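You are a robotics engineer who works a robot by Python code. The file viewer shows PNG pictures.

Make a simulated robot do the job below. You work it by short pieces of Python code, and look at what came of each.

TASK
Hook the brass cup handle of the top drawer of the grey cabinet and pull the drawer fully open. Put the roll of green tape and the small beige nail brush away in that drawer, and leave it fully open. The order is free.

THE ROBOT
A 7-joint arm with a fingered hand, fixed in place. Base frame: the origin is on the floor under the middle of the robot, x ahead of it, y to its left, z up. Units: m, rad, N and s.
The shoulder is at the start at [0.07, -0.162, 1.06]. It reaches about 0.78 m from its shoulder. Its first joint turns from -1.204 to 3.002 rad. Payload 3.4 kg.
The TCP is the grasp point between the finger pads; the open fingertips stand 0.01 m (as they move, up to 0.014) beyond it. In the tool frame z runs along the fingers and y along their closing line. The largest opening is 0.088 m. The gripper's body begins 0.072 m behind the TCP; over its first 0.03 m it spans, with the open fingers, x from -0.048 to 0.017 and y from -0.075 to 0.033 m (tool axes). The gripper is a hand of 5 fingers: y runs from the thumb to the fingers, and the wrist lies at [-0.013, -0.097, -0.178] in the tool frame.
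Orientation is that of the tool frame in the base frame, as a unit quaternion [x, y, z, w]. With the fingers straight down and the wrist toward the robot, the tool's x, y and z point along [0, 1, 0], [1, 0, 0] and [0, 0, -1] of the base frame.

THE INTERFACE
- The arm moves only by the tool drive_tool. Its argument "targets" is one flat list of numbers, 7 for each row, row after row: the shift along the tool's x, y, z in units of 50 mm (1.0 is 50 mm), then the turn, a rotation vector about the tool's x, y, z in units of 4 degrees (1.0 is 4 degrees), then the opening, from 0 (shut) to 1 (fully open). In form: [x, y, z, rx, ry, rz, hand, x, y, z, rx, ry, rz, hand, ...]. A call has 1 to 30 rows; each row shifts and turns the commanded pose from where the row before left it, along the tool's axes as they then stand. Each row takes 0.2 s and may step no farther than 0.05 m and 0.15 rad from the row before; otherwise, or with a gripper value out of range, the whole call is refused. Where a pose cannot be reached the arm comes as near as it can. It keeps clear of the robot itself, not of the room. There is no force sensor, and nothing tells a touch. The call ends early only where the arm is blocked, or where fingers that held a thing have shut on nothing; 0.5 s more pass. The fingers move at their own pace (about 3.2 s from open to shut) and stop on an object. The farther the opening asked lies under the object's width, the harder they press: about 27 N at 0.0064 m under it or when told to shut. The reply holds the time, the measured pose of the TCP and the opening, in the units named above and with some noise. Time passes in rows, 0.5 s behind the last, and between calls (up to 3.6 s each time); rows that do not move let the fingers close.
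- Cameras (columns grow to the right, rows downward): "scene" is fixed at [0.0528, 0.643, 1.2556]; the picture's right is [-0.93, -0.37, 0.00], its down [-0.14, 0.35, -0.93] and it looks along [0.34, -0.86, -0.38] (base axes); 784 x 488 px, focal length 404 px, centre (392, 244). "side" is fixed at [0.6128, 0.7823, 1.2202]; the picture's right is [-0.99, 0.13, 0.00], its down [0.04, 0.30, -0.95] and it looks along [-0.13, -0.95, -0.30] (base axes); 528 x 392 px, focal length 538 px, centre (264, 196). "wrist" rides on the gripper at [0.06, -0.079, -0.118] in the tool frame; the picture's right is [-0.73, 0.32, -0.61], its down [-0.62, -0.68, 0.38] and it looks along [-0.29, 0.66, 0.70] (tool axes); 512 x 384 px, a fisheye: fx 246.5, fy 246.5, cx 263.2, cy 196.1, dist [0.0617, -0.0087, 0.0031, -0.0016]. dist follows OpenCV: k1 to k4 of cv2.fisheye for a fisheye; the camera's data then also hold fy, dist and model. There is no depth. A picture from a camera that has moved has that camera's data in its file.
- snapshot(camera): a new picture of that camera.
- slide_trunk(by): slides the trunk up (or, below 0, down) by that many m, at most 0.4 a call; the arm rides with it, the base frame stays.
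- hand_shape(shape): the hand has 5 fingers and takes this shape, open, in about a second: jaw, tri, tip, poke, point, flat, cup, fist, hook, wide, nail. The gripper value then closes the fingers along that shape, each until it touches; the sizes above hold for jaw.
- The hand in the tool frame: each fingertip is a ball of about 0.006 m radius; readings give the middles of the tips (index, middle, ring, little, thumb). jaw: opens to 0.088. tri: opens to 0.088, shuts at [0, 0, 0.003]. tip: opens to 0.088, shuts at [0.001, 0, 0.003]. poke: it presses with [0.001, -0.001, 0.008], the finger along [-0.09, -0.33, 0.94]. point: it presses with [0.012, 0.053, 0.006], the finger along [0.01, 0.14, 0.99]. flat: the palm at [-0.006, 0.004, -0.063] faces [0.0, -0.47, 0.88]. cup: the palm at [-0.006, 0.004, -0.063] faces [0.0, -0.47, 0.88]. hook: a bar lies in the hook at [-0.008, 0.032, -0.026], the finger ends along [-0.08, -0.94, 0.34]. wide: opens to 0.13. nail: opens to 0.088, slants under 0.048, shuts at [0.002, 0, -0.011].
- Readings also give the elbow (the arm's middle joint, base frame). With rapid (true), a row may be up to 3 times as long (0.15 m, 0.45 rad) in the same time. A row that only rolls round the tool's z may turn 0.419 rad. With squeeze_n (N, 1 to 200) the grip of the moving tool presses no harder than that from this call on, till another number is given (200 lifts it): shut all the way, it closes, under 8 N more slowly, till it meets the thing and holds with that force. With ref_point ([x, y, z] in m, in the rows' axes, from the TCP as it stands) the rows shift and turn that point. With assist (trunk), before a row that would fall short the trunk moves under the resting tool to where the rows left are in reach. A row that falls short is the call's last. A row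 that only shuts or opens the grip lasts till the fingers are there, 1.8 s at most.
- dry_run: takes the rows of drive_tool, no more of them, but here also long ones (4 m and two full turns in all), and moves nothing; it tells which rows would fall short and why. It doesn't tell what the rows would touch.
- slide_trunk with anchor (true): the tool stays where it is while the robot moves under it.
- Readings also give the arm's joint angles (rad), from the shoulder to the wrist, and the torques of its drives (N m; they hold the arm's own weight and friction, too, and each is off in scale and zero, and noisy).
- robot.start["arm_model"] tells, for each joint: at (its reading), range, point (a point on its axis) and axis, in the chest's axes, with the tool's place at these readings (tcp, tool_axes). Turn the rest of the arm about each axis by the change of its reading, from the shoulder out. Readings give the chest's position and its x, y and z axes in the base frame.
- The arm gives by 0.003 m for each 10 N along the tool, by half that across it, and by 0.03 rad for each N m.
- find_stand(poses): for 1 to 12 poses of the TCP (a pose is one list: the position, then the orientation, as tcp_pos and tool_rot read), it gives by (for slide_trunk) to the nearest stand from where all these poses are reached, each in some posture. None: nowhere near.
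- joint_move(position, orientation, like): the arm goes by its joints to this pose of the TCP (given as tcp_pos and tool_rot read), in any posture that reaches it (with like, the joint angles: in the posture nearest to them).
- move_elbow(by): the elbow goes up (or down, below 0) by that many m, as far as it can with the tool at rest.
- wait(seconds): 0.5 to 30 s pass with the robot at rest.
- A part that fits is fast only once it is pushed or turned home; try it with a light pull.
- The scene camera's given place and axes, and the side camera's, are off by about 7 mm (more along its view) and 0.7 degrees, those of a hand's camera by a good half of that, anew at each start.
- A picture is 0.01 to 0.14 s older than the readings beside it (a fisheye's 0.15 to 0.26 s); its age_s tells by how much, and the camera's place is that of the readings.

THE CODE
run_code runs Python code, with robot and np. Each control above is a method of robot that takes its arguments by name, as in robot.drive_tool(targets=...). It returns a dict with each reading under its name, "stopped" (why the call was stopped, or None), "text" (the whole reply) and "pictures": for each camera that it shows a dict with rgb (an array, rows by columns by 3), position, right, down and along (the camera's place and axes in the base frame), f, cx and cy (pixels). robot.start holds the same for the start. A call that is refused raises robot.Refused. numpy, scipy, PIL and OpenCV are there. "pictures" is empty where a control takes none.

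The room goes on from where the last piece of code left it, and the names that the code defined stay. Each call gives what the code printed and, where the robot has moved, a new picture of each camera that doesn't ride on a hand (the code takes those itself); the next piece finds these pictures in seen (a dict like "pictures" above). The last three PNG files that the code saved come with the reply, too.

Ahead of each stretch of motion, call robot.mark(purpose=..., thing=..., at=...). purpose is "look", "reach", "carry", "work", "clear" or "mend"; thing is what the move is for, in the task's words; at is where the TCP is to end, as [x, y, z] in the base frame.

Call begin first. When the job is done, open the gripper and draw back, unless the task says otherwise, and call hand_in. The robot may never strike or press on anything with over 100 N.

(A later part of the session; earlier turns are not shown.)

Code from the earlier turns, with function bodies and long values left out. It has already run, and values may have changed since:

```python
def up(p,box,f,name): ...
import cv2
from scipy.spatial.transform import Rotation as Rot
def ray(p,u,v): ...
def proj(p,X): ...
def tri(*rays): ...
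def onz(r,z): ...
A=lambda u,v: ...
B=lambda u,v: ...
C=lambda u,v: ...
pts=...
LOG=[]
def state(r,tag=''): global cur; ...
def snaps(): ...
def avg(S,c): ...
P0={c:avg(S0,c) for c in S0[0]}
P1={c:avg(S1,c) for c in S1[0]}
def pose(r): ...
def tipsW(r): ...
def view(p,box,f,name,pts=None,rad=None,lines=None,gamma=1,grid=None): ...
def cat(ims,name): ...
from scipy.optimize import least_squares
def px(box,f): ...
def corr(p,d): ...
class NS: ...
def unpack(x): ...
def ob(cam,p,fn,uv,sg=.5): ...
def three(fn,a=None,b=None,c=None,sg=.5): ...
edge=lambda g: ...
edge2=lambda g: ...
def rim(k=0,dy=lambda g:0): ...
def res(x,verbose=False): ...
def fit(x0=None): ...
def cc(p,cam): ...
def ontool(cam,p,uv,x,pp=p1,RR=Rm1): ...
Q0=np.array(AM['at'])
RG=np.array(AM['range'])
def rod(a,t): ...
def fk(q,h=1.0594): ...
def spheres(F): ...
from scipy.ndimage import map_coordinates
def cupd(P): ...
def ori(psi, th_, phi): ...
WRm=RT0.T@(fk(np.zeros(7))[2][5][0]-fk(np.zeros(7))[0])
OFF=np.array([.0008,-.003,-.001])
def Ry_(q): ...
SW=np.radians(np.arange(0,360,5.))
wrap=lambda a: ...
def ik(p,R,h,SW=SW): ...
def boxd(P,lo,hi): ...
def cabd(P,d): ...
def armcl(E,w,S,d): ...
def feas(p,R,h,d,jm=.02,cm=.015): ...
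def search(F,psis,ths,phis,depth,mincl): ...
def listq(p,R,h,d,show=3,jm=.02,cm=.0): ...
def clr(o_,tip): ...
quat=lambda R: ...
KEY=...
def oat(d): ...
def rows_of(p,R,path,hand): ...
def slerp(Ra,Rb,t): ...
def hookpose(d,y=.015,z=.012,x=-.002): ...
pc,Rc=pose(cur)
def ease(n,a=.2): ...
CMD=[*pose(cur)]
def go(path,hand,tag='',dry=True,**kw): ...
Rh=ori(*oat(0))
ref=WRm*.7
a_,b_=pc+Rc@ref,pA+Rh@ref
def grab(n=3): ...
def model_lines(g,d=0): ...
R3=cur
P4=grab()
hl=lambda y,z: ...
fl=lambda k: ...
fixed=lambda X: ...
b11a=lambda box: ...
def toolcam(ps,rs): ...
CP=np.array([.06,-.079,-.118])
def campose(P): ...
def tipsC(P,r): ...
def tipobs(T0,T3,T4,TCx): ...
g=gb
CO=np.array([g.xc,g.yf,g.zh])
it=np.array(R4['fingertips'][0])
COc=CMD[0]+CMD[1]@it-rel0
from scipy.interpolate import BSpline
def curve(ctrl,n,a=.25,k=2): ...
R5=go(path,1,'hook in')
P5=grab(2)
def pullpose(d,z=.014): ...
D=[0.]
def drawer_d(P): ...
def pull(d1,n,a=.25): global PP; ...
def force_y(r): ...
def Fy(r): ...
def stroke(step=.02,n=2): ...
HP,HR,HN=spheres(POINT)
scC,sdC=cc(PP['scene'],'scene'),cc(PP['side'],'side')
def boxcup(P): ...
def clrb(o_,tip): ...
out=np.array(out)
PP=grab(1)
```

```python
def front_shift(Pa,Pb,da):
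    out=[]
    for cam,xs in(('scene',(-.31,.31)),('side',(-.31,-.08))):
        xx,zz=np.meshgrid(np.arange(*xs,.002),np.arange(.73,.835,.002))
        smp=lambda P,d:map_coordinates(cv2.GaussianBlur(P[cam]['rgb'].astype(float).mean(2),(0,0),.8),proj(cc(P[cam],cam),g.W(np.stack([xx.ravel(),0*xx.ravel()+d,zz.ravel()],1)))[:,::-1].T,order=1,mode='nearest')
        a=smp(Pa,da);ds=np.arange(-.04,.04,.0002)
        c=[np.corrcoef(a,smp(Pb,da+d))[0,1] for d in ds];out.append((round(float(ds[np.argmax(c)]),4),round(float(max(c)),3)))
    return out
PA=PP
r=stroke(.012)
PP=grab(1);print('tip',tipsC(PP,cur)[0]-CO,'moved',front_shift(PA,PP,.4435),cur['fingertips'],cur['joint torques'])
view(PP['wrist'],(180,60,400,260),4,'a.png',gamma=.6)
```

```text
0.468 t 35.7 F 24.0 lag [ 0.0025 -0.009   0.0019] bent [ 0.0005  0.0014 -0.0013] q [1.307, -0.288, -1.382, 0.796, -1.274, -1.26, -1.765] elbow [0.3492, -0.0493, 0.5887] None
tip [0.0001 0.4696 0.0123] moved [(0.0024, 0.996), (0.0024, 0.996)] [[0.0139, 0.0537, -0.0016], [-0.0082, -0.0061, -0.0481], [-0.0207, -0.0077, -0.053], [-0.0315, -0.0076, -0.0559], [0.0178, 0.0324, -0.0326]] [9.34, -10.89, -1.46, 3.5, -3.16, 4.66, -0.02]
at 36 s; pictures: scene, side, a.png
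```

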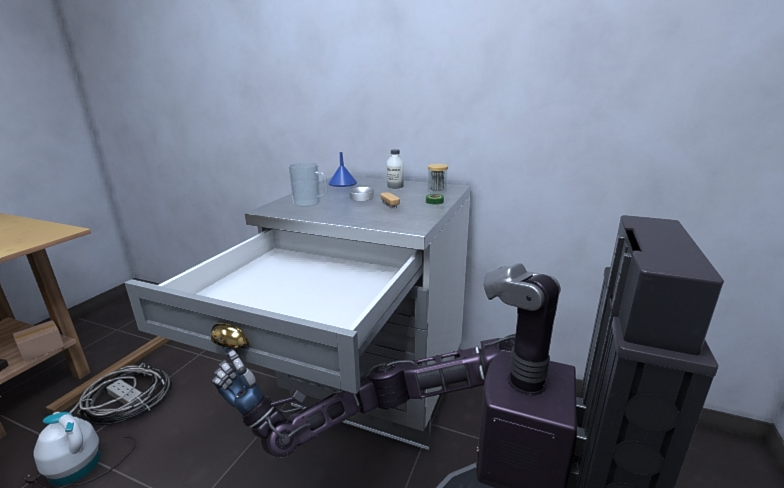

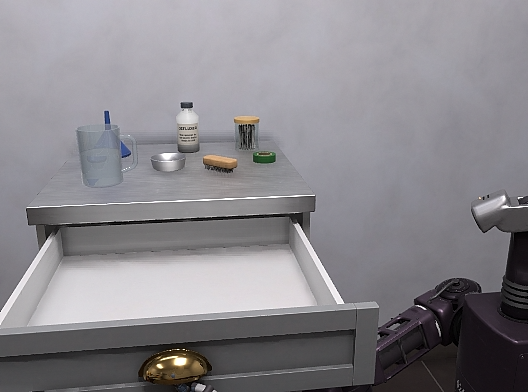

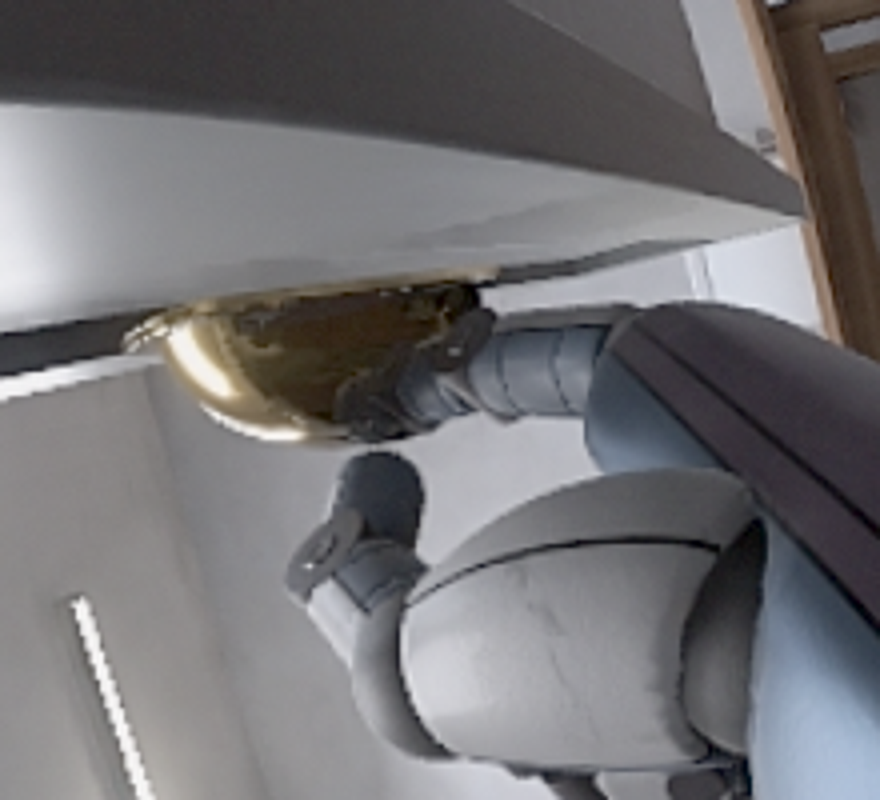

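```python
PSTOP=grab(3)
ra,rb=LOG[-2][1],LOG[-1][1]
p,R,J=fk(np.array(rb['joint angles']),.659);tip=p+R@it
Jv=np.array([np.cross(a,tip-o) for o,a in J]);dt=np.array(rb['joint torques'])-ra['joint torques']
F,*_=np.linalg.lstsq(Jv,dt,rcond=None);print('extra force at the fingertip',F,'left over',dt-Jv@F)
PS={c:avg([P0,P1,P4,P5,PSTOP],c) for c in('scene','side')}
view(PS['scene'],(372,180,452,215),16,'a.png',gamma=.8)
view(PS['side'],(195,142,285,180),16,'b.png',gamma=.8)
view(P1['wrist'],(305,345,365,384),18,'c.png',gamma=.8)
```

```text
extra force at the fingertip [ 3.1966 15.1854  0.0584] left over [ 0.04    0.3813 -0.7388 -0.5484 -1.044   0.3015 -0.2039]
at 36 s; pictures: a.png, b.png, c.png
```

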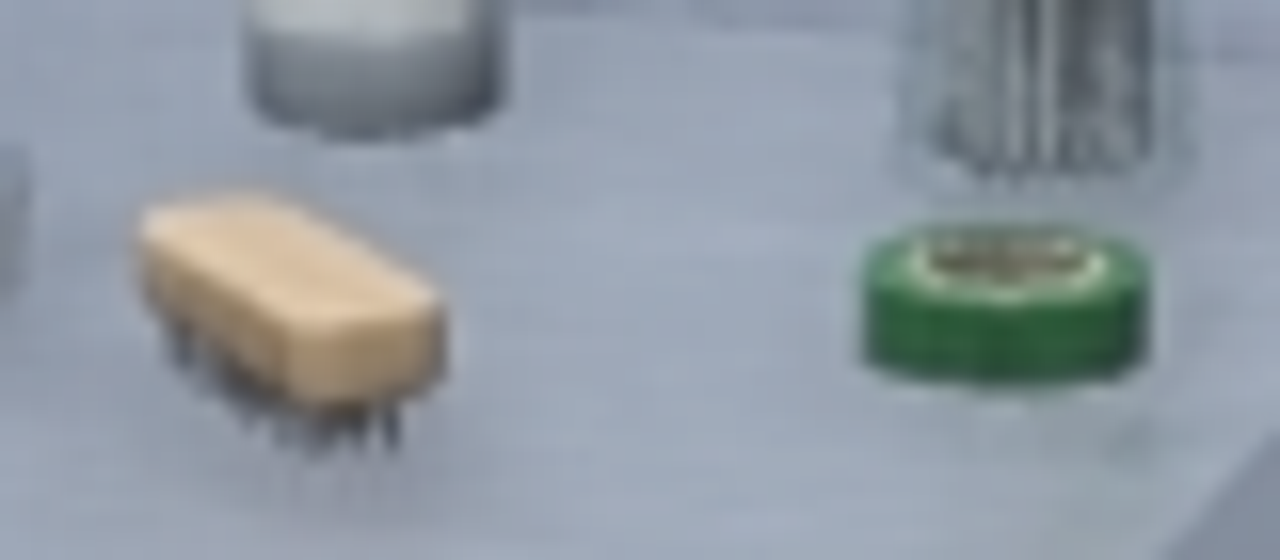

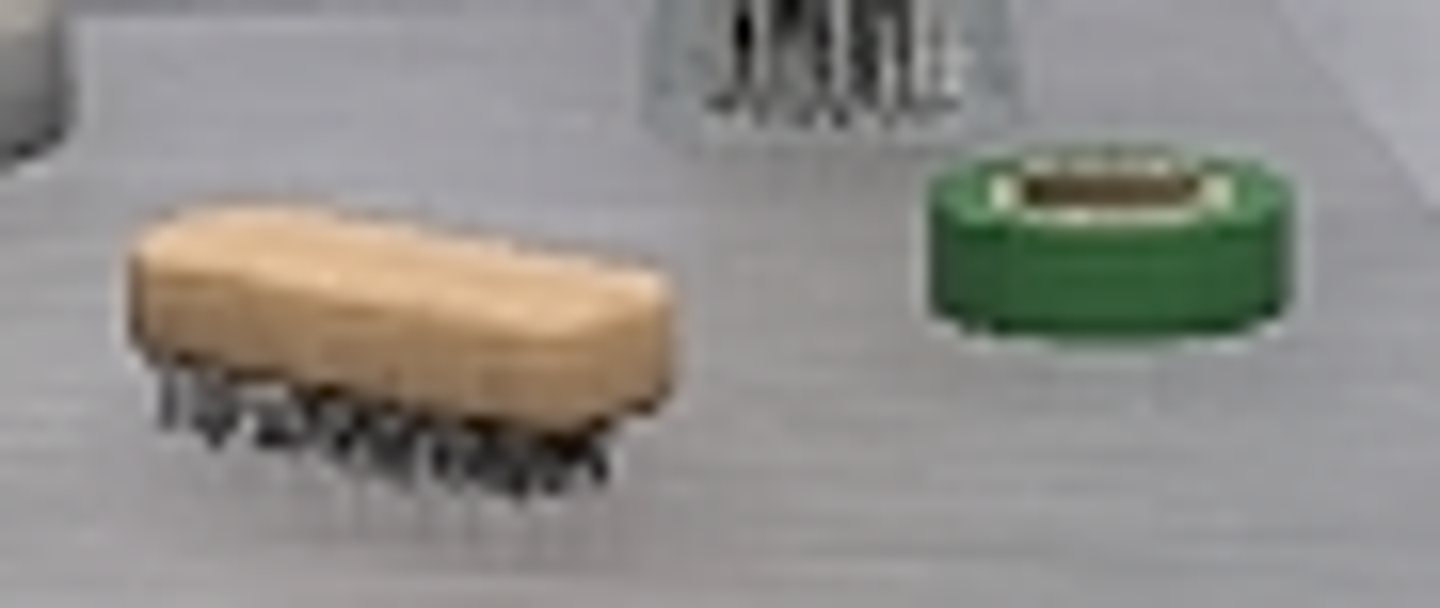

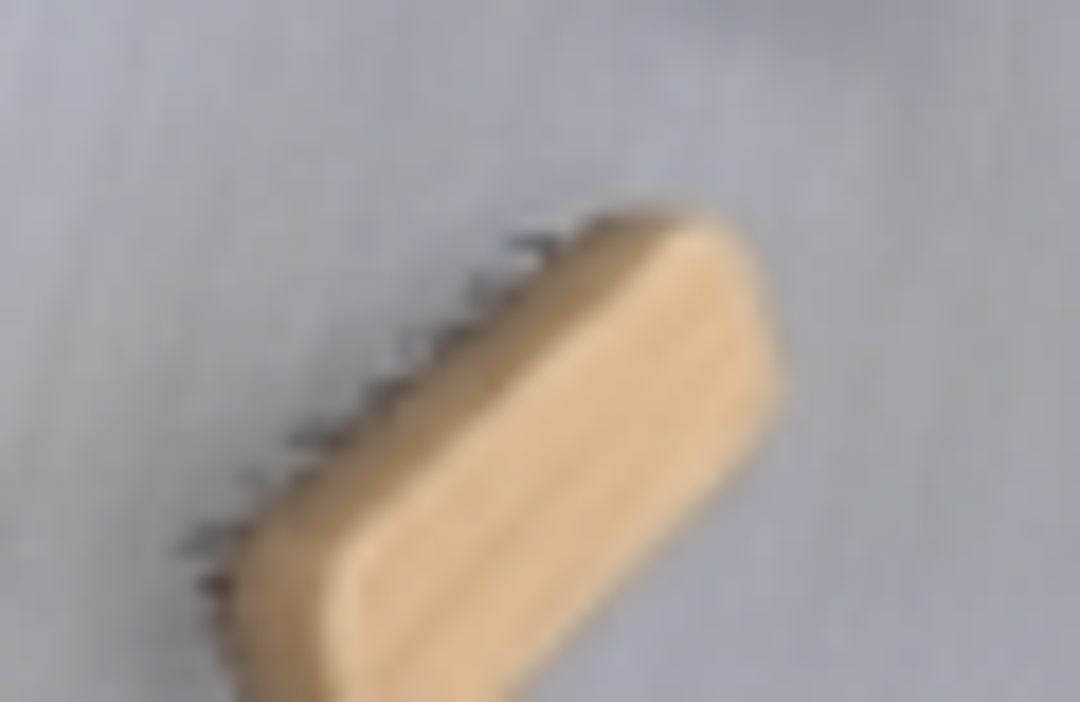

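```python
from scipy.spatial import ConvexHull
scC,sdC,wrC=cc(PS['scene'],'scene'),cc(PS['side'],'side'),cc(P1['wrist'],'wrist')
a16=px((372,180),16);b16=px((195,142),16);c18=px((305,345),18)
def brush_pts(x):
    cx,cy,zt_,yaw,L,W,H=x;r=.008;P=[]
    for z,e in((zt_,.002),(zt_-.002,0),(zt_-H+.002,0),(zt_-H,.002)):
        for k,(sx,sy) in enumerate(((1,1),(-1,1),(-1,-1),(1,-1))):
            for a in np.linspace(0,np.pi/2,5)+k*np.pi/2: P.append((sx*(L/2-r)+(r-e)*np.cos(a),sy*(W/2-r)+(r-e)*np.sin(a),z))
    return np.array(P)@Rot.from_euler('z',yaw).as_matrix().T+[cx,cy,0]
def tape_pts(x):
    cx,cy,z0,r,H=x;a=np.linspace(0,2*np.pi,48)
    return np.concatenate([np.stack([cx+r*np.cos(a),cy+r*np.sin(a),0*a+z],1) for z in(z0,z0+H)])
def hullres(P,obs):
    out=[]
    for p,uvs in obs:
        eq=ConvexHull(proj(p,P)).equations;out+=list((np.array(uvs)@eq[:,:2].T+eq[:,2]).max(1))
    return out
BO=[(scC,[a16(*u) for u in[(136,240),(160,204),(250,192),(350,240),(440,294),(450,345),(420,393),(330,412),(220,352),(146,295)]]),
(sdC,[b16(*u) for u in[(128,290),(150,235),(230,202),(450,230),(660,268),(678,340),(660,405),(560,434),(350,398),(150,358)]]),
(wrC,[c18(*u) for u in[(660,206),(735,222),(790,390),(660,555),(520,695),(226,590),(255,515),(420,370),(570,240),(240,690)]])]
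TO=[(scC,[a16(*u) for u in[(861,310),(1152,310),(1005,222),(1005,390),(900,234),(1120,236),(900,378),(1110,380)]]),
(sdC,[b16(*u) for u in[(926,250),(1298,250),(1112,144),(1112,346),(980,158),(1250,160),(980,333),(1240,333)]])]
sb=least_squares(lambda x:hullres(brush_pts(x),BO),[.541,-.535,.903,-.7,.09,.033,.016],x_scale=[.01,.01,.01,.2,.01,.01,.01]);BR=sb.x;print(BR,np.degrees(BR[3]),sb.fun.std())
st=least_squares(lambda x:hullres(tape_pts(x),TO)+[(x[2]-g.zt)/.001],[.416,-.635,.868,.03,.019],x_scale=.01);TP=st.x;print(TP,st.fun.std())
A=lambda u,v: ray(scC,230+u/4-.5,130+v/4-.5);B=lambda u,v: ray(sdC,10+u/4-.5,90+v/4-.5)
OTH={k:tri(A(*pts[k][0]),B(*pts[k][1]))[0] for k in('bottle cap','jar','funnel','bowl','jug')};print(OTH)
def down(head,tilt=0,pitch=0):  # heading of tool y; tilt about tool y (+: wrist toward tool +x); pitch about tool x (+: wrist back and lower)
    c,s_=np.cos(np.radians(head)),np.sin(np.radians(head))
    return np.array([[-s_,c,0],[c,s_,0],[0,0,-1]]).T@Rot.from_euler('y',-tilt,degrees=True).as_matrix()@Rot.from_euler('x',-pitch,degrees=True).as_matrix()
DO=.446
hb=np.degrees(BR[3])+90
for h in(1.059,1.18):
    for hd,ti in[(-55,0),(-30,0),(-30,10),(-10,10),(0,15)]:
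        print(h,'tape',hd,ti);listq(np.array([TP[0],TP[1],.882]),down(hd,ti),h,DO,show=2)
    for ti in(15,20,25,30):
        print(h,'brush',hb,ti);listq(np.array([BR[0],BR[1],.895]),down(hb,ti),h,DO,show=2)
```

```text
[ 0.5444 -0.5372  0.9045 -0.7835  0.0926  0.0354  0.02  ] -44.889477152519774 0.2658620246293997
[ 0.4198 -0.6336  0.8684  0.031   0.0205] 0.28266464085437226
{'bottle cap': array([ 0.6226, -0.7813,  1.0106]), 'jar': array([ 0.4521, -0.7705,  0.9647]), 'funnel': array([ 0.8435, -0.7626,  0.9939]), 'bowl': array([ 0.6748, -0.5919,  0.8991]), 'jug': array([ 0.8225, -0.4698,  0.9984])}
1.059 tape -55 0
   wrist [ 0.3539 -0.5614  1.0599] n 64 of 64
      [ 1.26  0.41  1.24  1.31 -0.78 -1.38 -0.6 ] E [ 0.334 -0.311  0.983] mg 0.03 cl 0.061
      [ 2.47  0.77  2.51  1.31  2.84 -0.22  0.26] E [ 0.219 -0.392  1.208] mg 0.03 cl 0.147
      [1.26 0.41 1.24 1.31 2.36 1.38 2.54] E [ 0.334 -0.311  0.983] mg 0.03 cl 0.061
      [ 2.47  0.77  2.51  1.31 -0.31  0.22 -2.88] E [ 0.219 -0.392  1.208] mg 0.05 cl 0.147
1.059 tape -30 0
   wrist [ 0.3296 -0.596   1.0599] n 54 of 54
      [ 0.33  1.18  0.35  1.2   0.91 -1.37 -0.01] E [ 0.131 -0.453  0.963] mg 0.04 cl 0.140
      [ 2.44  0.82  2.42  1.2  -2.39 -0.45 -1.12] E [ 0.214 -0.402  1.195] mg 0.14 cl 0.148
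      [1.52 0.49 1.51 1.2  2.24 1.38 1.94] E [ 0.33  -0.334  1.046] mg 0.04 cl 0.124
      [2.44 0.82 2.42 1.2  0.75 0.45 2.03] E [ 0.214 -0.402  1.195] mg 0.14 cl 0.148
1.059 tape -30 10
   wrist [ 0.3451 -0.5691  1.0593] n 62 of 62
      [ 0.3   1.2   0.27  1.3   0.8  -1.36  0.06] E [ 0.127 -0.455  0.966] mg 0.05 cl 0.136
      [ 2.43  0.75  2.44  1.3  -2.48 -0.26 -1.09] E [ 0.227 -0.387  1.207] mg 0.13 cl 0.146
      [ 0.19  1.35  0.15  1.3  -2.17  1.23 -2.97] E [ 0.111 -0.466  1.   ] mg 0.03 cl 0.145
      [2.43 0.75 2.44 1.3  0.66 0.26 2.05] E [ 0.227 -0.387  1.207] mg 0.13 cl 0.146
1.059 tape -10 10
   wrist [ 0.3275 -0.5985  1.0593] n 62 of 62
      [ 0.36  1.14  0.39  1.19  0.94 -1.39 -0.45] E [ 0.137 -0.449  0.956] mg 0.02 cl 0.137
      [ 2.44  0.82  2.42  1.19 -2.28 -0.52 -1.59] E [ 0.214 -0.403  1.194] mg 0.15 cl 0.148
      [ 0.36  1.14  0.39  1.19 -2.21  1.39  2.7 ] E [ 0.137 -0.449  0.956] mg 0.02 cl 0.137
      [2.44 0.82 2.42 1.19 0.86 0.52 1.55] E [ 0.214 -0.403  1.194] mg 0.15 cl 0.148
1.059 tape 0 15
   wrist [ 0.3228 -0.5997  1.057 ] n 60 of 60
      [ 0.32  1.14  0.42  1.2   0.99 -1.37 -0.65] E [ 0.133 -0.45   0.955] mg 0.04 cl 0.138
      [ 2.44  0.83  2.4   1.2  -2.2  -0.56 -1.86] E [ 0.213 -0.404  1.194] mg 0.16 cl 0.146
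      [ 0.32  1.14  0.42  1.2  -2.15  1.37  2.5 ] E [ 0.133 -0.45   0.955] mg 0.04 cl 0.138
      [2.44 0.83 2.4  1.2  0.94 0.56 1.28] E [ 0.213 -0.404  1.194] mg 0.16 cl 0.146
1.059 brush 45.110522847480226 15
   wrist [ 0.4519 -0.5819  1.07  ] n 39 of 39
      [ 1.37  1.03 -0.85  0.52  1.63 -1.38 -1.47] E [ 0.25  -0.417  1.041] mg 0.03 cl 0.142
      [ 1.89  0.71  2.51  0.52 -2.01 -1.28 -2.01] E [ 0.29  -0.378  1.106] mg 0.05 cl 0.157
      [ 1.37  1.03 -0.85  0.52 -1.51  1.38  1.67] E [ 0.25  -0.417  1.041] mg 0.03 cl 0.142
      [1.89 0.71 2.51 0.52 1.13 1.28 1.13] E [ 0.29  -0.378  1.106] mg 0.05 cl 0.157
1.059 brush 45.110522847480226 20
   wrist [ 0.4412 -0.5712  1.0664] n 48 of 48
      [ 1.13  1.06 -0.5   0.76  1.45 -1.37 -1.39] E [ 0.229 -0.427  1.011] mg 0.05 cl 0.126
      [ 2.01  0.66  2.5   0.76 -1.99 -1.14 -2.2 ] E [ 0.291 -0.367  1.137] mg 0.07 cl 0.153
      [ 1.13  1.06 -0.5   0.76 -1.69  1.37  1.75] E [ 0.229 -0.427  1.011] mg 0.05 cl 0.126
      [2.01 0.66 2.5  0.76 1.15 1.14 0.94] E [ 0.291 -0.367  1.137] mg 0.07 cl 0.153
1.059 brush 45.110522847480226 25
   wrist [ 0.4308 -0.5608  1.0615] n 50 of 50
      [ 0.94  1.04 -0.21  0.93  1.3  -1.37 -1.37] E [ 0.218 -0.427  0.985] mg 0.05 cl 0.112
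      [ 2.09  0.64  2.49  0.93 -1.94 -1.03 -2.37] E [ 0.289 -0.361  1.157] mg 0.07 cl 0.148
      [ 0.94  1.04 -0.21  0.93 -1.84  1.37  1.77] E [ 0.218 -0.427  0.985] mg 0.05 cl 0.112
      [2.09 0.64 2.49 0.93 1.21 1.03 0.77] E [ 0.289 -0.361  1.157] mg 0.07 cl 0.148
1.059 brush 45.110522847480226 30
   wrist [ 0.4206 -0.5508  1.0553] n 54 of 54
      [ 0.8   0.99  0.01  1.06  1.18 -1.37 -1.38] E [ 0.212 -0.422  0.96 ] mg 0.04 cl 0.099
      [ 2.14  0.62  2.49  1.06 -1.85 -0.95 -2.55] E [ 0.287 -0.356  1.171] mg 0.08 cl 0.142
      [ 0.8   0.99  0.01  1.06 -1.96  1.37  1.76] E [ 0.212 -0.422  0.96 ] mg 0.04 cl 0.099
      [2.14 0.62 2.49 1.06 1.3  0.95 0.59] E [ 0.287 -0.356  1.171] mg 0.08 cl 0.142
1.18 tape -55 0
   wrist [ 0.3539 -0.5614  1.0599] n 103 of 103
      [ 0.51  0.62  0.77  1.21  0.01 -1.34  0.02] E [ 0.206 -0.359  0.98 ] mg 0.07 cl 0.125
      [ 1.94  0.72  2.52  1.21 -1.55 -0.23 -1.3 ] E [ 0.286 -0.38   1.237] mg 0.05 cl 0.147
      [0.76 0.46 1.09 1.21 2.82 1.29 2.84] E [ 0.265 -0.323  0.996] mg 0.05 cl 0.099
      [1.94 0.72 2.52 1.21 1.59 0.23 1.85] E [ 0.286 -0.38   1.237] mg 0.05 cl 0.147
1.18 tape -30 0
   wrist [ 0.3296 -0.596   1.0599] n 91 of 91
      [ 0.51  0.7   0.83  1.09  0.32 -1.36 -0.47] E [ 0.196 -0.379  0.994] mg 0.06 cl 0.139
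      [ 1.92  0.82  2.51  1.09 -1.63 -0.54 -1.61] E [ 0.265 -0.402  1.224] mg 0.05 cl 0.148
      [ 0.51  0.7   0.83  1.09 -2.82  1.36  2.67] E [ 0.196 -0.379  0.994] mg 0.04 cl 0.139
      [1.92 0.82 2.51 1.09 1.51 0.54 1.53] E [ 0.265 -0.402  1.224] mg 0.05 cl 0.148
1.18 tape -30 10
   wrist [ 0.3451 -0.5691  1.0593] n 94 of 94
      [ 0.53  0.61  0.83  1.2   0.11 -1.34 -0.52] E [ 0.209 -0.358  0.981] mg 0.08 cl 0.124
      [ 1.93  0.74  2.5   1.2  -1.42 -0.38 -1.87] E [ 0.283 -0.384  1.235] mg 0.07 cl 0.146
      [ 0.38  0.74  0.63  1.2  -2.8   1.29  2.83] E [ 0.172 -0.386  0.987] mg 0.06 cl 0.136
      [1.93 0.74 2.5  1.2  1.72 0.38 1.27] E [ 0.283 -0.384  1.235] mg 0.07 cl 0.146
1.18 tape -10 10
   wrist [ 0.3275 -0.5985  1.0593] n 94 of 94
      [ 0.51  0.71  0.83  1.08  0.41 -1.37 -0.87] E [ 0.195 -0.381  0.995] mg 0.04 cl 0.140
      [ 1.91  0.83  2.51  1.08 -1.61 -0.62 -2.01] E [ 0.264 -0.403  1.223] mg 0.06 cl 0.148
      [ 0.51  0.71  0.83  1.08 -2.74  1.37  2.27] E [ 0.195 -0.381  0.995] mg 0.04 cl 0.140
      [1.91 0.83 2.51 1.08 1.53 0.62 1.14] E [ 0.264 -0.403  1.223] mg 0.06 cl 0.148
1.18 tape 0 15
   wrist [ 0.3228 -0.5997  1.057 ] n 88 of 88
      [ 0.49  0.71  0.84  1.09  0.47 -1.38 -1.08] E [ 0.191 -0.381  0.993] mg 0.04 cl 0.140
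      [ 1.91  0.83  2.5   1.09 -1.57 -0.68 -2.23] E [ 0.263 -0.404  1.222] mg 0.06 cl 0.146
      [ 0.49  0.71  0.84  1.09 -2.68  1.38  2.06] E [ 0.191 -0.381  0.993] mg 0.04 cl 0.140
      [1.91 0.83 2.5  1.09 1.57 0.68 0.91] E [ 0.263 -0.404  1.222] mg 0.06 cl 0.146
1.18 brush 45.110522847480226 15
   out of reach
1.18 brush 45.110522847480226 20
   wrist [ 0.4412 -0.5712  1.0664] n 75 of 75
      [ 0.9   0.76  0.33  0.59  0.81 -1.39 -1.71] E [ 0.258 -0.383  1.064] mg 0.03 cl 0.153
      [ 1.6   0.68  2.54  0.59 -1.67 -1.11 -2.31] E [ 0.301 -0.371  1.163] mg 0.02 cl 0.153
      [ 0.9   0.76  0.33  0.59 -2.33  1.39  1.43] E [ 0.258 -0.383  1.064] mg 0.03 cl 0.153
      [1.6  0.68 2.54 0.59 1.47 1.11 0.83] E [ 0.301 -0.371  1.163] mg 0.02 cl 0.153
1.18 brush 45.110522847480226 25
   wrist [ 0.4308 -0.5608  1.0615] n 73 of 73
      [ 0.78  0.71  0.45  0.79  0.77 -1.39 -1.71] E [ 0.248 -0.374  1.035] mg 0.02 cl 0.137
      [ 1.69  0.64  2.53  0.79 -1.59 -1.04 -2.53] E [ 0.309 -0.363  1.184] mg 0.03 cl 0.148
      [ 0.78  0.71  0.45  0.79 -2.37  1.39  1.43] E [ 0.248 -0.374  1.035] mg 0.02 cl 0.137
      [1.69 0.64 2.53 0.79 1.55 1.04 0.61] E [ 0.309 -0.363  1.184] mg 0.03 cl 0.148
1.18 brush 45.110522847480226 30
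   wrist [ 0.4206 -0.5508  1.0553] n 75 of 75
      [ 0.69  0.66  0.53  0.92  0.75 -1.37 -1.73] E [ 0.24  -0.364  1.014] mg 0.04 cl 0.124
      [ 1.74  0.62  2.53  0.92 -1.48 -0.99 -2.72] E [ 0.313 -0.357  1.196] mg 0.03 cl 0.142
      [ 0.69  0.66  0.53  0.92 -2.39  1.37  1.41] E [ 0.24  -0.364  1.014] mg 0.04 cl 0.124
      [1.74 0.62 2.53 0.92 1.66 0.99 0.42] E [ 0.313 -0.357  1.196] mg 0.03 cl 0.142
at 36 s; pictures: none, as the robot has not moved
```

```python
def track(q,path,h,wl=.0,sub=2):
    q=np.array(q,float);out=[];p,R,_=fk(q,h);p=p+OFF
    for p2,R2_ in path:
        for k in range(1,sub+1):
            pt=p+(p2-p)*k/sub;Rt=slerp(R,R2_,k/sub)
            for _ in range(6):
                pp,RR,J=fk(q,h);pp=pp+OFF
                e=np.r_[pt-pp,.2*Rot.from_matrix(Rt@RR.T).as_rotvec()]
                Jm=np.array([np.r_[np.cross(a,pp-o),.2*a] for o,a in J]).T;w=np.ones(7)
                for _2 in range(3):
                    dq=w*(Jm.T@np.linalg.solve((Jm*w)@Jm.T+1e-6*np.eye(6),e))
                    bad=((q+dq>RG[:,1])|(q+dq<RG[:,0]))&(w>0)
                    if not bad.any(): break
                    w[bad]=0
                q=np.clip(q+np.clip(dq,-.2,.2),RG[:,0],RG[:,1])
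        p,R=p2,R2_;out.append(q.copy())
    return np.array(out)
pth=[(a_+(b_-a_)*t-slerp(Rc,Rh,t)@ref,slerp(Rc,Rh,t)) for t in ease(24,.15)]
print(track(Q0,pth,1.0594)[-1],R3['joint angles'])
qq=track(R5['joint angles'],[pullpose(d) for d in np.arange(.02,.47,.02)],.659);print(qq[[9,16,20]])
print([l['joint angles'] for t_,l in LOG if t_.startswith('pull')][1::5])
# the chest's corners (start pictures)
sc0,sd0=cc(P0['scene'],'scene'),cc(P0['side'],'side')
for uv in[(503,178),(627,182),(615,160)]: print(onz(ray(sc0,*uv),1.12))
print(tri(ray(sc0,503,180),ray(sd0,522,86)),tri(ray(sc0,494,305),ray(sd0,505,230)))
view(P0['side'],(400,40,528,260),4,'a.png',gamma=.5)
```

```text
[ 0.8303 -0.0933  0.1257  1.1477 -2.6082 -0.7428 -1.8692] [0.829, 0.03, -0.089, 1.15, -2.3, -0.833, -2.026]
[[ 0.8859 -0.2252 -0.2241  1.1195 -2.263  -0.8925 -2.2563]
 [ 0.9758 -0.4014 -0.4641  0.9327 -2.0553 -1.0309 -2.2942]
 [ 1.0508 -0.4014 -0.756   0.9264 -1.7082 -1.0516 -2.1072]]
[[0.983, -0.024, -0.614, 1.114, -1.817, -1.134, -2.389], [1.141, -0.127, -0.972, 0.967, -1.513, -1.346, -2.391], [1.292, -0.243, -1.279, 0.909, -1.162, -1.401, -2.117]]
[0.1204 0.0503 1.12  ]
[-0.0412  0.0219  1.12  ]
[-0.041  -0.1468  1.12  ]
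(array([0.1235, 0.0323, 1.1232]), [0.0102, 0.0102]) (array([0.1189, 0.0322, 0.9021]), [0.0032, 0.0032])
at 36 s; pictures: a.png
```

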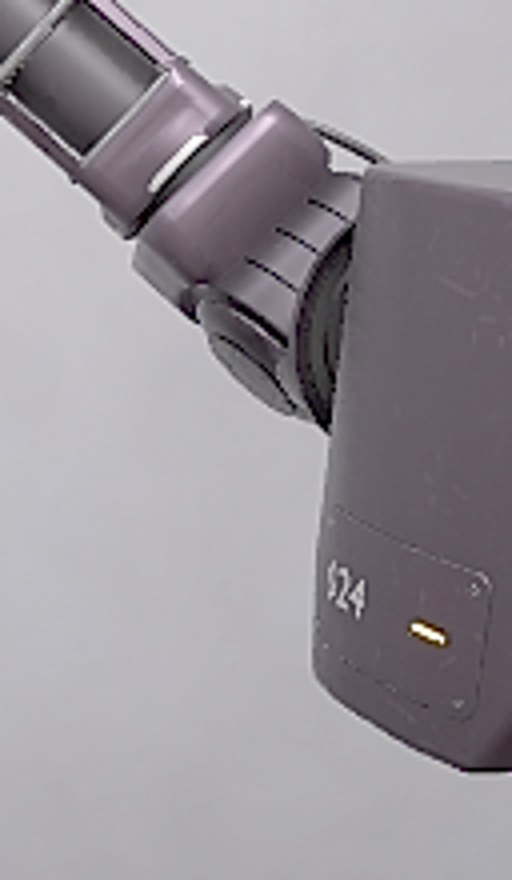

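```python
def cabd(P,d):
    return np.minimum.reduce([boxd(P,[.352,-.93,0],[.952,g.yf,g.zt]),boxd(P,[.352,-.93,g.zu],[.952,g.yf+g.oh,g.zt]),boxd(P,[.353,g.yf+d-.02,g.z1],[.95,g.yf+d,g.zu]),boxd(P,[.372,-.5,.705],[.93,g.yf+d,.81])])
HB=np.array([[0,0,0,.02],[.012,.053,0,.008],[0,.025,-.06,.02],[-.03,.015,-.06,.02],[-.013,-.02,-.085,.035],[-.013,-.055,-.12,.04],[.06,-.079,-.118,.02]])
def handcl(p,R,d=DO): return (cabd(p+HB[:,:3]@R.T,d)-HB[:,3]).min()
def band(path,h,q0,d=DO,every=1):
    # all elbow places connected to the present one, pose by pose
    prev=None
    for n,(p,R) in enumerate(path):
        o=ik(p,R,h)
        if o is None: print(n,'out of reach');return
        Q,E,mg,w,S=o;N=len(SW);ok=mg>-.005
        if prev is None: seed=[int(np.argmin(((Q-q0)**2).sum(1)+9*(~ok)))]
        else: seed=[i for i in np.where(ok)[0] if np.abs(Q[i]-prev).max(1).min()<.5]
        got=set(seed);st_=list(seed)
        while st_:
            i=st_.pop()
            for j in((i%N+1)%N+i//N*N,(i%N-1)%N+i//N*N):
                if ok[j] and j not in got and np.abs(Q[j]-Q[i]).max()<2.5: got.add(j);st_.append(j)
        k=np.array(sorted(got),int)
        if not len(k): print(n,'no posture');return
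        prev=Q[k];cl=armcl(E[k],w,S,d)
        cost=(((prev-RG.mean(1))/(np.diff(RG)[:,0]/2))**2).sum(1);b=cost.argmin()
        if n%every==0 or n==len(path)-1: print(n,'tcp',p.round(3),'n',len(k),'arm cl min %.3f likely %.3f'%(cl.min(),cl[b]),'hand %.3f'%handcl(p,R,d),'q',prev[b].round(2),'E',E[k][b].round(2),'Exmax %.2f'%E[k][:,0].max())
    return prev[b]
R_=CMD[1];t_=CMD[0]+R_@it;print(t_-COc)
Rend=ori(85,108,0);print(Rend@[0,.6,.8],Rend@(WRm-it))
tend=np.array([.295,.125,.725])
ctrl=[t_,t_+[0,-.014,0],t_+[-.003,-.018,-.014],t_+[-.007,-.020,-.034],t_+[-.04,.012,-.042],t_+[-.16,.03,-.042],[.35,.175,.72],tend]
tp1=curve(ctrl[:5],8,a=.2);
C_=np.array(ctrl);kn=np.r_[0,0,np.linspace(0,1,len(C_)-1),1,1];PP_=BSpline(kn,C_,2)(np.linspace(0,1,2000));L_=np.r_[0,np.cumsum(np.linalg.norm(np.diff(PP_,axis=0),axis=1))]
v=np.r_[.006,.007,.007,.008,.009,.012,.016,.022,.028];rest=np.r_[[1]*9,.85,.65,.4,.15];v=np.r_[v,rest/rest.sum()*(L_[-1]-v.sum())];sL=np.cumsum(v)
tp=np.stack([np.interp(sL,L_,PP_[:,j]) for j in range(3)],1)
sm=lambda u:(lambda u:u*u*(3-2*u))(np.clip(u,0,1))
pathOut=[(t-slerp(R_,Rend,sm((l-.07)/(L_[-1]-.07)))@it,slerp(R_,Rend,sm((l-.07)/(L_[-1]-.07)))) for t,l in zip(tp,sL)]
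for (p,R),t in list(zip(pathOut,tp))[:12]:
    rel=t-COc-[0,DO,0];P=(HP-it)@R.T+rel;c=boxcup(P)-HR;print(rel.round(4),{k:round(1000*float(c[HN==k].min()),1) for k in'imt'},'front',(boxd(P,[-.3,-.02,-.053],[.3,.0,.09])-HR).min().round(4))
band(pathOut,.659,np.array(cur['joint angles']))
print(robot.dry_run(targets=rows_of(*CMD,pathOut,1))['text'])
```

```text
[-0.001   0.4818  0.014 ]
[ 0.3222 -0.0282  0.9463] [-0.0845  0.0334 -0.215 ]
[-0.0011  0.0298  0.0136] {'i': -6.8, 'm': 20.1, 't': -0.2} front 0.0146
[-0.0016  0.0232  0.0114] {'i': -2.5, 'm': 17.3, 't': 1.7} front 0.0082
[-0.0027  0.0195  0.0059] {'i': 1.2, 'm': 18.5, 't': 8.1} front 0.0049
[-0.0043  0.0179 -0.0018] {'i': 2.2, 'm': 19.9, 't': 11.4} front 0.0041
[-0.0061  0.0168 -0.0105] {'i': 1.9, 'm': 22.3, 't': 10.2} front 0.0039
[-0.0126  0.0208 -0.0192] {'i': 6.6, 'm': 29.4, 't': 14.3} front 0.0086
[-0.0238  0.0311 -0.0238] {'i': 17.5, 'm': 40.7, 't': 24.6} front 0.0194
[-0.0423  0.0425 -0.0264] {'i': 23.4, 'm': 52.2, 't': 35.9} front 0.0311
[-0.069   0.0508 -0.0276] {'i': 35.3, 'm': 60.6, 't': 43.9} front 0.0397
[-0.0956  0.056  -0.028 ] {'i': 43.3, 'm': 66.0, 't': 48.6} front 0.0453
[-0.1225  0.0598 -0.0279] {'i': 47.6, 'm': 70.2, 't': 51.7} front 0.0496
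[-0.1494  0.0628 -0.0276] {'i': 51.3, 'm': 73.7, 't': 54.2} front 0.0533
0 tcp [0.607 0.167 0.751] n 14 arm cl min 0.030 likely 0.078 hand 0.010 q [ 1.1  -0.34 -0.92  0.86 -1.77 -0.98 -1.78] E [ 0.33 -0.04  0.54] Exmax 0.36
1 tcp [0.606 0.161 0.749] n 15 arm cl min 0.029 likely 0.078 hand 0.005 q [ 1.06 -0.34 -0.86  0.9  -1.83 -0.94 -1.79] E [ 0.33 -0.04  0.53] Exmax 0.36
2 tcp [0.605 0.157 0.743] n 15 arm cl min 0.040 likely 0.082 hand 0.001 q [ 1.04 -0.32 -0.87  0.93 -1.83 -0.95 -1.79] E [ 0.33 -0.05  0.53] Exmax 0.36
3 tcp [0.604 0.156 0.736] n 15 arm cl min 0.045 likely 0.089 hand 0.002 q [ 1.02 -0.31 -0.88  0.94 -1.84 -0.96 -1.78] E [ 0.33 -0.05  0.52] Exmax 0.36
4 tcp [0.602 0.154 0.727] n 15 arm cl min 0.050 likely 0.097 hand 0.007 q [ 1.   -0.31 -0.89  0.94 -1.85 -0.97 -1.77] E [ 0.32 -0.05  0.52] Exmax 0.36
5 tcp [0.595 0.158 0.718] n 14 arm cl min 0.065 likely 0.106 hand 0.012 q [ 0.98 -0.31 -0.9   0.95 -1.87 -0.98 -1.78] E [ 0.32 -0.05  0.51] Exmax 0.36
6 tcp [0.584 0.169 0.714] n 13 arm cl min 0.070 likely 0.114 hand 0.022 q [ 0.95 -0.33 -0.9   0.96 -1.88 -0.99 -1.8 ] E [ 0.31 -0.04  0.51] Exmax 0.36
7 tcp [0.566 0.18  0.711] n 12 arm cl min 0.084 likely 0.120 hand 0.034 q [ 0.91 -0.35 -0.92  1.02 -1.88 -1.   -1.85] E [ 0.31 -0.04  0.5 ] Exmax 0.35
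8 tcp [0.539 0.188 0.71 ] n 11 arm cl min 0.099 likely 0.126 hand 0.042 q [ 0.86 -0.35 -0.96  1.11 -1.88 -1.02 -1.91] E [ 0.3  -0.04  0.49] Exmax 0.34
9 tcp [0.511 0.192 0.709] n 10 arm cl min 0.116 likely 0.132 hand 0.047 q [ 0.77 -0.37 -0.93  1.2  -1.98 -0.98 -1.91] E [ 0.28 -0.03  0.47] Exmax 0.34
10 tcp [0.483 0.194 0.708] n 9 arm cl min 0.126 likely 0.138 hand 0.051 q [ 0.72 -0.36 -0.96  1.28 -2.02 -0.99 -1.91] E [ 0.27 -0.03  0.46] Exmax 0.33
11 tcp [0.456 0.196 0.707] n 9 arm cl min 0.131 likely 0.143 hand 0.054 q [ 0.67 -0.36 -1.    1.34 -2.07 -1.   -1.88] E [ 0.26 -0.03  0.45] Exmax 0.32
12 tcp [0.428 0.196 0.707] n 9 arm cl min 0.137 likely 0.148 hand 0.056 q [ 0.62 -0.35 -1.03  1.4  -2.13 -1.01 -1.85] E [ 0.25 -0.03  0.44] Exmax 0.32
13 tcp [0.4   0.196 0.706] n 8 arm cl min 0.147 likely 0.154 hand 0.058 q [ 0.58 -0.35 -1.06  1.45 -2.2  -1.02 -1.8 ] E [ 0.24 -0.03  0.43] Exmax 0.30
14 tcp [0.372 0.196 0.706] n 8 arm cl min 0.155 likely 0.161 hand 0.060 q [ 0.54 -0.36 -1.09  1.49 -2.27 -1.03 -1.76] E [ 0.23 -0.03  0.42] Exmax 0.29
15 tcp [0.344 0.193 0.706] n 9 arm cl min 0.163 likely 0.168 hand 0.059 q [ 0.49 -0.35 -1.13  1.54 -2.33 -1.03 -1.72] E [ 0.21 -0.03  0.42] Exmax 0.29
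16 tcp [0.318 0.186 0.706] n 9 arm cl min 0.171 likely 0.174 hand 0.053 q [ 0.45 -0.34 -1.16  1.61 -2.38 -1.03 -1.7 ] E [ 0.2  -0.04  0.41] Exmax 0.28
17 tcp [0.292 0.175 0.706] n 10 arm cl min 0.178 likely 0.180 hand 0.045 q [ 0.41 -0.31 -1.2   1.69 -2.41 -1.03 -1.7 ] E [ 0.19 -0.04  0.4 ] Exmax 0.28
18 tcp [0.272 0.163 0.707] n 11 arm cl min 0.184 likely 0.184 hand 0.043 q [ 0.38 -0.28 -1.23  1.77 -2.42 -1.01 -1.72] E [ 0.19 -0.05  0.39] Exmax 0.27
19 tcp [0.258 0.152 0.708] n 11 arm cl min 0.188 likely 0.188 hand 0.047 q [ 0.35 -0.25 -1.25  1.83 -2.43 -1.   -1.74] E [ 0.18 -0.06  0.39] Exmax 0.27
20 tcp [0.25  0.145 0.709] n 12 arm cl min 0.189 likely 0.190 hand 0.051 q [ 0.34 -0.23 -1.27  1.88 -2.43 -0.99 -1.76] E [ 0.18 -0.07  0.38] Exmax 0.28
21 tcp [0.247 0.143 0.709] n 12 arm cl min 0.190 likely 0.191 hand 0.053 q [ 0.34 -0.23 -1.27  1.89 -2.43 -0.99 -1.77] E [ 0.18 -0.07  0.38] Exmax 0.28
every row is in reach
fingertips at the last pose, as now bent (base frame): [[0.297, 0.127, 0.725], [0.257, 0.152, 0.662], [0.258, 0.165, 0.656], [0.26, 0.175, 0.653], [0.286, 0.124, 0.688]]
at 36 s; pictures: scene, side
```

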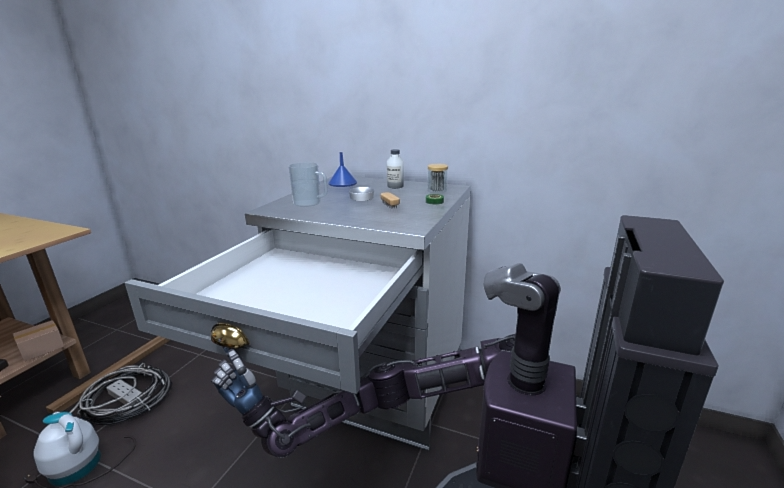

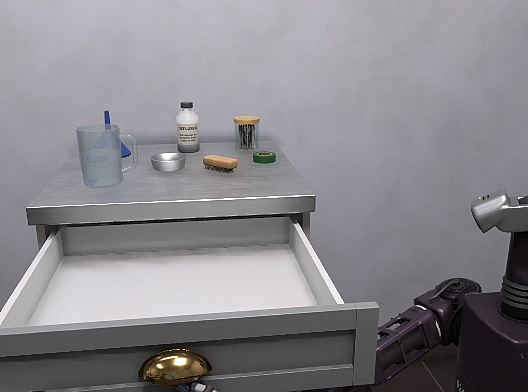

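```python
Rend=ori(90,114,0);tend=np.array([.305,.165,.725])
ctrl=[t_,t_+[0,-.011,0],t_+[-.003,-.0135,-.014],t_+[-.007,-.0145,-.034],t_+[-.04,.018,-.042],t_+[-.16,.035,-.042],[.35,.18,.72],tend]
C_=np.array(ctrl);PP_=BSpline(kn,C_,2)(np.linspace(0,1,2000));L_=np.r_[0,np.cumsum(np.linalg.norm(np.diff(PP_,axis=0),axis=1))]
v=np.r_[.006,.006,.007,.008,.009,.012,.016,.022,.028];rest=np.r_[[1]*6,.85,.65,.4,.15];v=np.r_[v,rest/rest.sum()*(L_[-1]-v.sum())];sL=np.cumsum(v)
tp=np.stack([np.interp(sL,L_,PP_[:,j]) for j in range(3)],1)
pathOut=[(t-slerp(R_,Rend,sm((l-.07)/(L_[-1]-.07)))@it,slerp(R_,Rend,sm((l-.07)/(L_[-1]-.07)))) for t,l in zip(tp,sL)]
qT=band(pathOut,.659,np.array(cur['joint angles']),every=3)
print(robot.dry_run(targets=rows_of(*CMD,pathOut,1))['text'])
p,R=pathOut[-1]
for dz in np.arange(0,.41,.05):
    Q,E,mg,w,S=ik(p+[0,0,dz],R,.659+dz);k=mg>0;print(round(dz,2),'lift clearance arm %.3f hand %.3f'%(armcl(E[k],w,S,DO).min(),handcl(p+[0,0,dz],R)))
def bestq(p,R,h,sign=1):
    o=ik(p,R,h)
    if o is None: return None
    Q,E,mg,w,S=o;k=np.where((mg>.02)&(Q[:,5]*sign>0)&(Q[:,2]<0)&(Q[:,6]<0))[0]
    if not len(k): return None
    return Q[k[np.argmax(mg[k])]]
for nm,p,R in[('tape',[TP[0],TP[1],.98],down(hd,ti)) for hd,ti in((-55,0),(-70,0),(-85,0))]+[('brush',[BR[0],BR[1],z],down(hb-180,-ti)) for ti in(12,16,20,25) for z in(.895,.99)]:
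    q=bestq(np.array(p),R,1.059);print(nm,p[2],R[:,2].round(2),None if q is None else q.round(2))
    if q is not None and p[2]>.95:
        X=np.array([fk(qT+(q-qT)*t,1.059)[0] for t in np.linspace(0,1,21)]);u=(X[-1]-X[0])/np.linalg.norm(X[-1]-X[0])
        print('    off line %.3f'%np.linalg.norm(np.cross(X-X[0],u),axis=1).max(),X[[5,10,15]].round(2).tolist())
```

```text
0 tcp [0.607 0.168 0.751] n 14 arm cl min 0.030 likely 0.078 hand 0.010 q [ 1.09 -0.34 -0.92  0.86 -1.77 -0.98 -1.78] E [ 0.33 -0.04  0.54] Exmax 0.36
3 tcp [0.603 0.16  0.733] n 15 arm cl min 0.047 likely 0.092 hand 0.007 q [ 1.02 -0.33 -0.88  0.91 -1.86 -0.96 -1.77] E [ 0.32 -0.04  0.52] Exmax 0.36
6 tcp [0.583 0.176 0.713] n 12 arm cl min 0.071 likely 0.116 hand 0.029 q [ 0.96 -0.36 -0.9   0.93 -1.9  -1.   -1.79] E [ 0.31 -0.03  0.51] Exmax 0.35
9 tcp [0.501 0.197 0.708] n 10 arm cl min 0.120 likely 0.137 hand 0.054 q [ 0.75 -0.38 -0.93  1.2  -2.04 -0.98 -1.86] E [ 0.27 -0.03  0.47] Exmax 0.33
12 tcp [0.395 0.198 0.703] n 9 arm cl min 0.150 likely 0.160 hand 0.064 q [ 0.64 -0.33 -1.1   1.39 -2.24 -1.07 -1.66] E [ 0.25 -0.04  0.44] Exmax 0.31
15 tcp [0.297 0.188 0.701] n 10 arm cl min 0.173 likely 0.181 hand 0.062 q [ 0.5  -0.32 -1.2   1.56 -2.48 -1.09 -1.52] E [ 0.22 -0.04  0.41] Exmax 0.29
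18 tcp [0.257 0.178 0.704] n 10 arm cl min 0.184 likely 0.191 hand 0.069 q [ 0.44 -0.3  -1.26  1.69 -2.51 -1.06 -1.57] E [ 0.2  -0.05  0.4 ] Exmax 0.28
every row is in reach
fingertips at the last pose, as now bent (base frame): [[0.307, 0.167, 0.726], [0.272, 0.189, 0.658], [0.272, 0.202, 0.653], [0.274, 0.212, 0.65], [0.301, 0.163, 0.687]]
0.0 lift clearance arm 0.184 hand 0.069
0.05 lift clearance arm 0.141 hand 0.067
0.1 lift clearance arm 0.102 hand 0.067
0.15 lift clearance arm 0.070 hand 0.067
0.2 lift clearance arm 0.048 hand 0.072
0.25 lift clearance arm 0.035 hand 0.087
0.3 lift clearance arm 0.035 hand 0.096
0.35 lift clearance arm 0.035 hand 0.118
0.4 lift clearance arm 0.045 hand 0.152
tape 0.98 [ 0.  0. -1.] [ 2.63  1.45 -2.41  1.24 -1.96  1.31 -2.44]
    off line 0.387 [[0.36, 0.26, 0.93], [0.63, 0.01, 0.87], [0.65, -0.41, 1.01]]
tape 0.98 [ 0.  0. -1.] [ 2.64  1.37 -2.54  1.23 -1.97  1.36 -2.12]
    off line 0.394 [[0.34, 0.27, 0.93], [0.62, 0.03, 0.85], [0.66, -0.4, 0.98]]
tape 0.98 [ 0.  0. -1.] None
brush 0.895 [ 0.15 -0.15 -0.98] None
brush 0.99 [ 0.15 -0.15 -0.98] None
brush 0.895 [ 0.2  -0.19 -0.96] None
brush 0.99 [ 0.2  -0.19 -0.96] None
brush 0.895 [ 0.24 -0.24 -0.94] None
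brush 0.99 [ 0.24 -0.24 -0.94] None
brush 0.895 [ 0.3  -0.3  -0.91] None
brush 0.99 [ 0.3  -0.3  -0.91] None
at 36 s; pictures: scene, side
```

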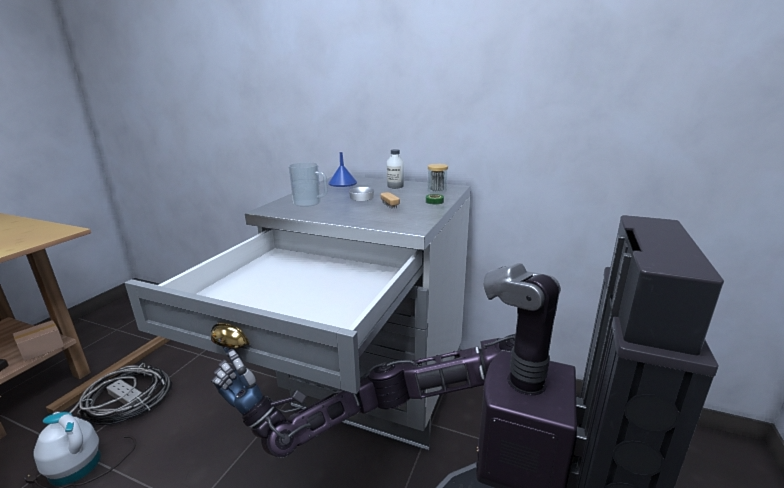

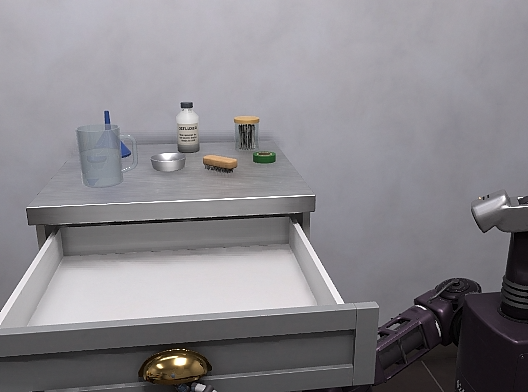

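```python
robot.mark(purpose='clear',thing='brass cup handle of the top drawer',at=[float(x) for x in pathOut[-1][0]])
r=go(pathOut,1,'out')
PP=grab(2);print('drawer moved',front_shift(PSTOP,PP,DO))
q=np.array(cur['joint angles'])
for dz in(.15,.2,.25,.3,.35,.4):
    p,R,J=fk(q,.659+dz);print(dz,armcl(J[3][0][None],J[5][0],J[1][0],DO),handcl(p,R))
```

```text
time_s: 40.5
tcp_pos: [0.2566, 0.1808, 0.7047]
tool_rot: [-0.146, 0.148, 0.693, -0.691]
width: 0.0806
shape: point
fingertips: [[0.012, 0.0533, 0.0002], [-0.0082, -0.0061, -0.0481], [-0.0207, -0.0077, -0.053], [-0.0315, -0.0076, -0.0559], [0.0152, 0.0266, -0.0215]]
joint angles: [0.726, -0.241, -1.487, 1.677, -2.164, -1.302, -1.813]
joint torques: [4.94, -5.26, 3.23, 1.26, -0.31, -0.04, 0.1]
elbow: [0.2672, -0.0621, 0.4428]
joints allow a turn about the tool's z of: [2.618, 0.0]
trunk travel left (down, up): [-0.146, 0.794]
chest position: [-0.0, 0.0004, 0.66]
chest axes: [[1.0, 0.0, -0.0004], [0.0, 1.0, 0.0002], [0.0004, -0.0002, 1.0]]
err [-0.0005  0.0024  0.0007] [-0.0022  0.0002 -0.0034] stopped None
drawer moved [(-0.0, 1.0), (-0.0002, 0.968)]
0.15 [0.0771] 0.06976771656522848
0.2 [0.0603] 0.07426959956617717
0.25 [0.0513] 0.0895927809551848
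0.3 [0.0504] 0.09751169440340862
0.35 [0.0504] 0.11981693248392913
0.4 [0.055] 0.1528041434187792
at 41 s; pictures: scene, side
```

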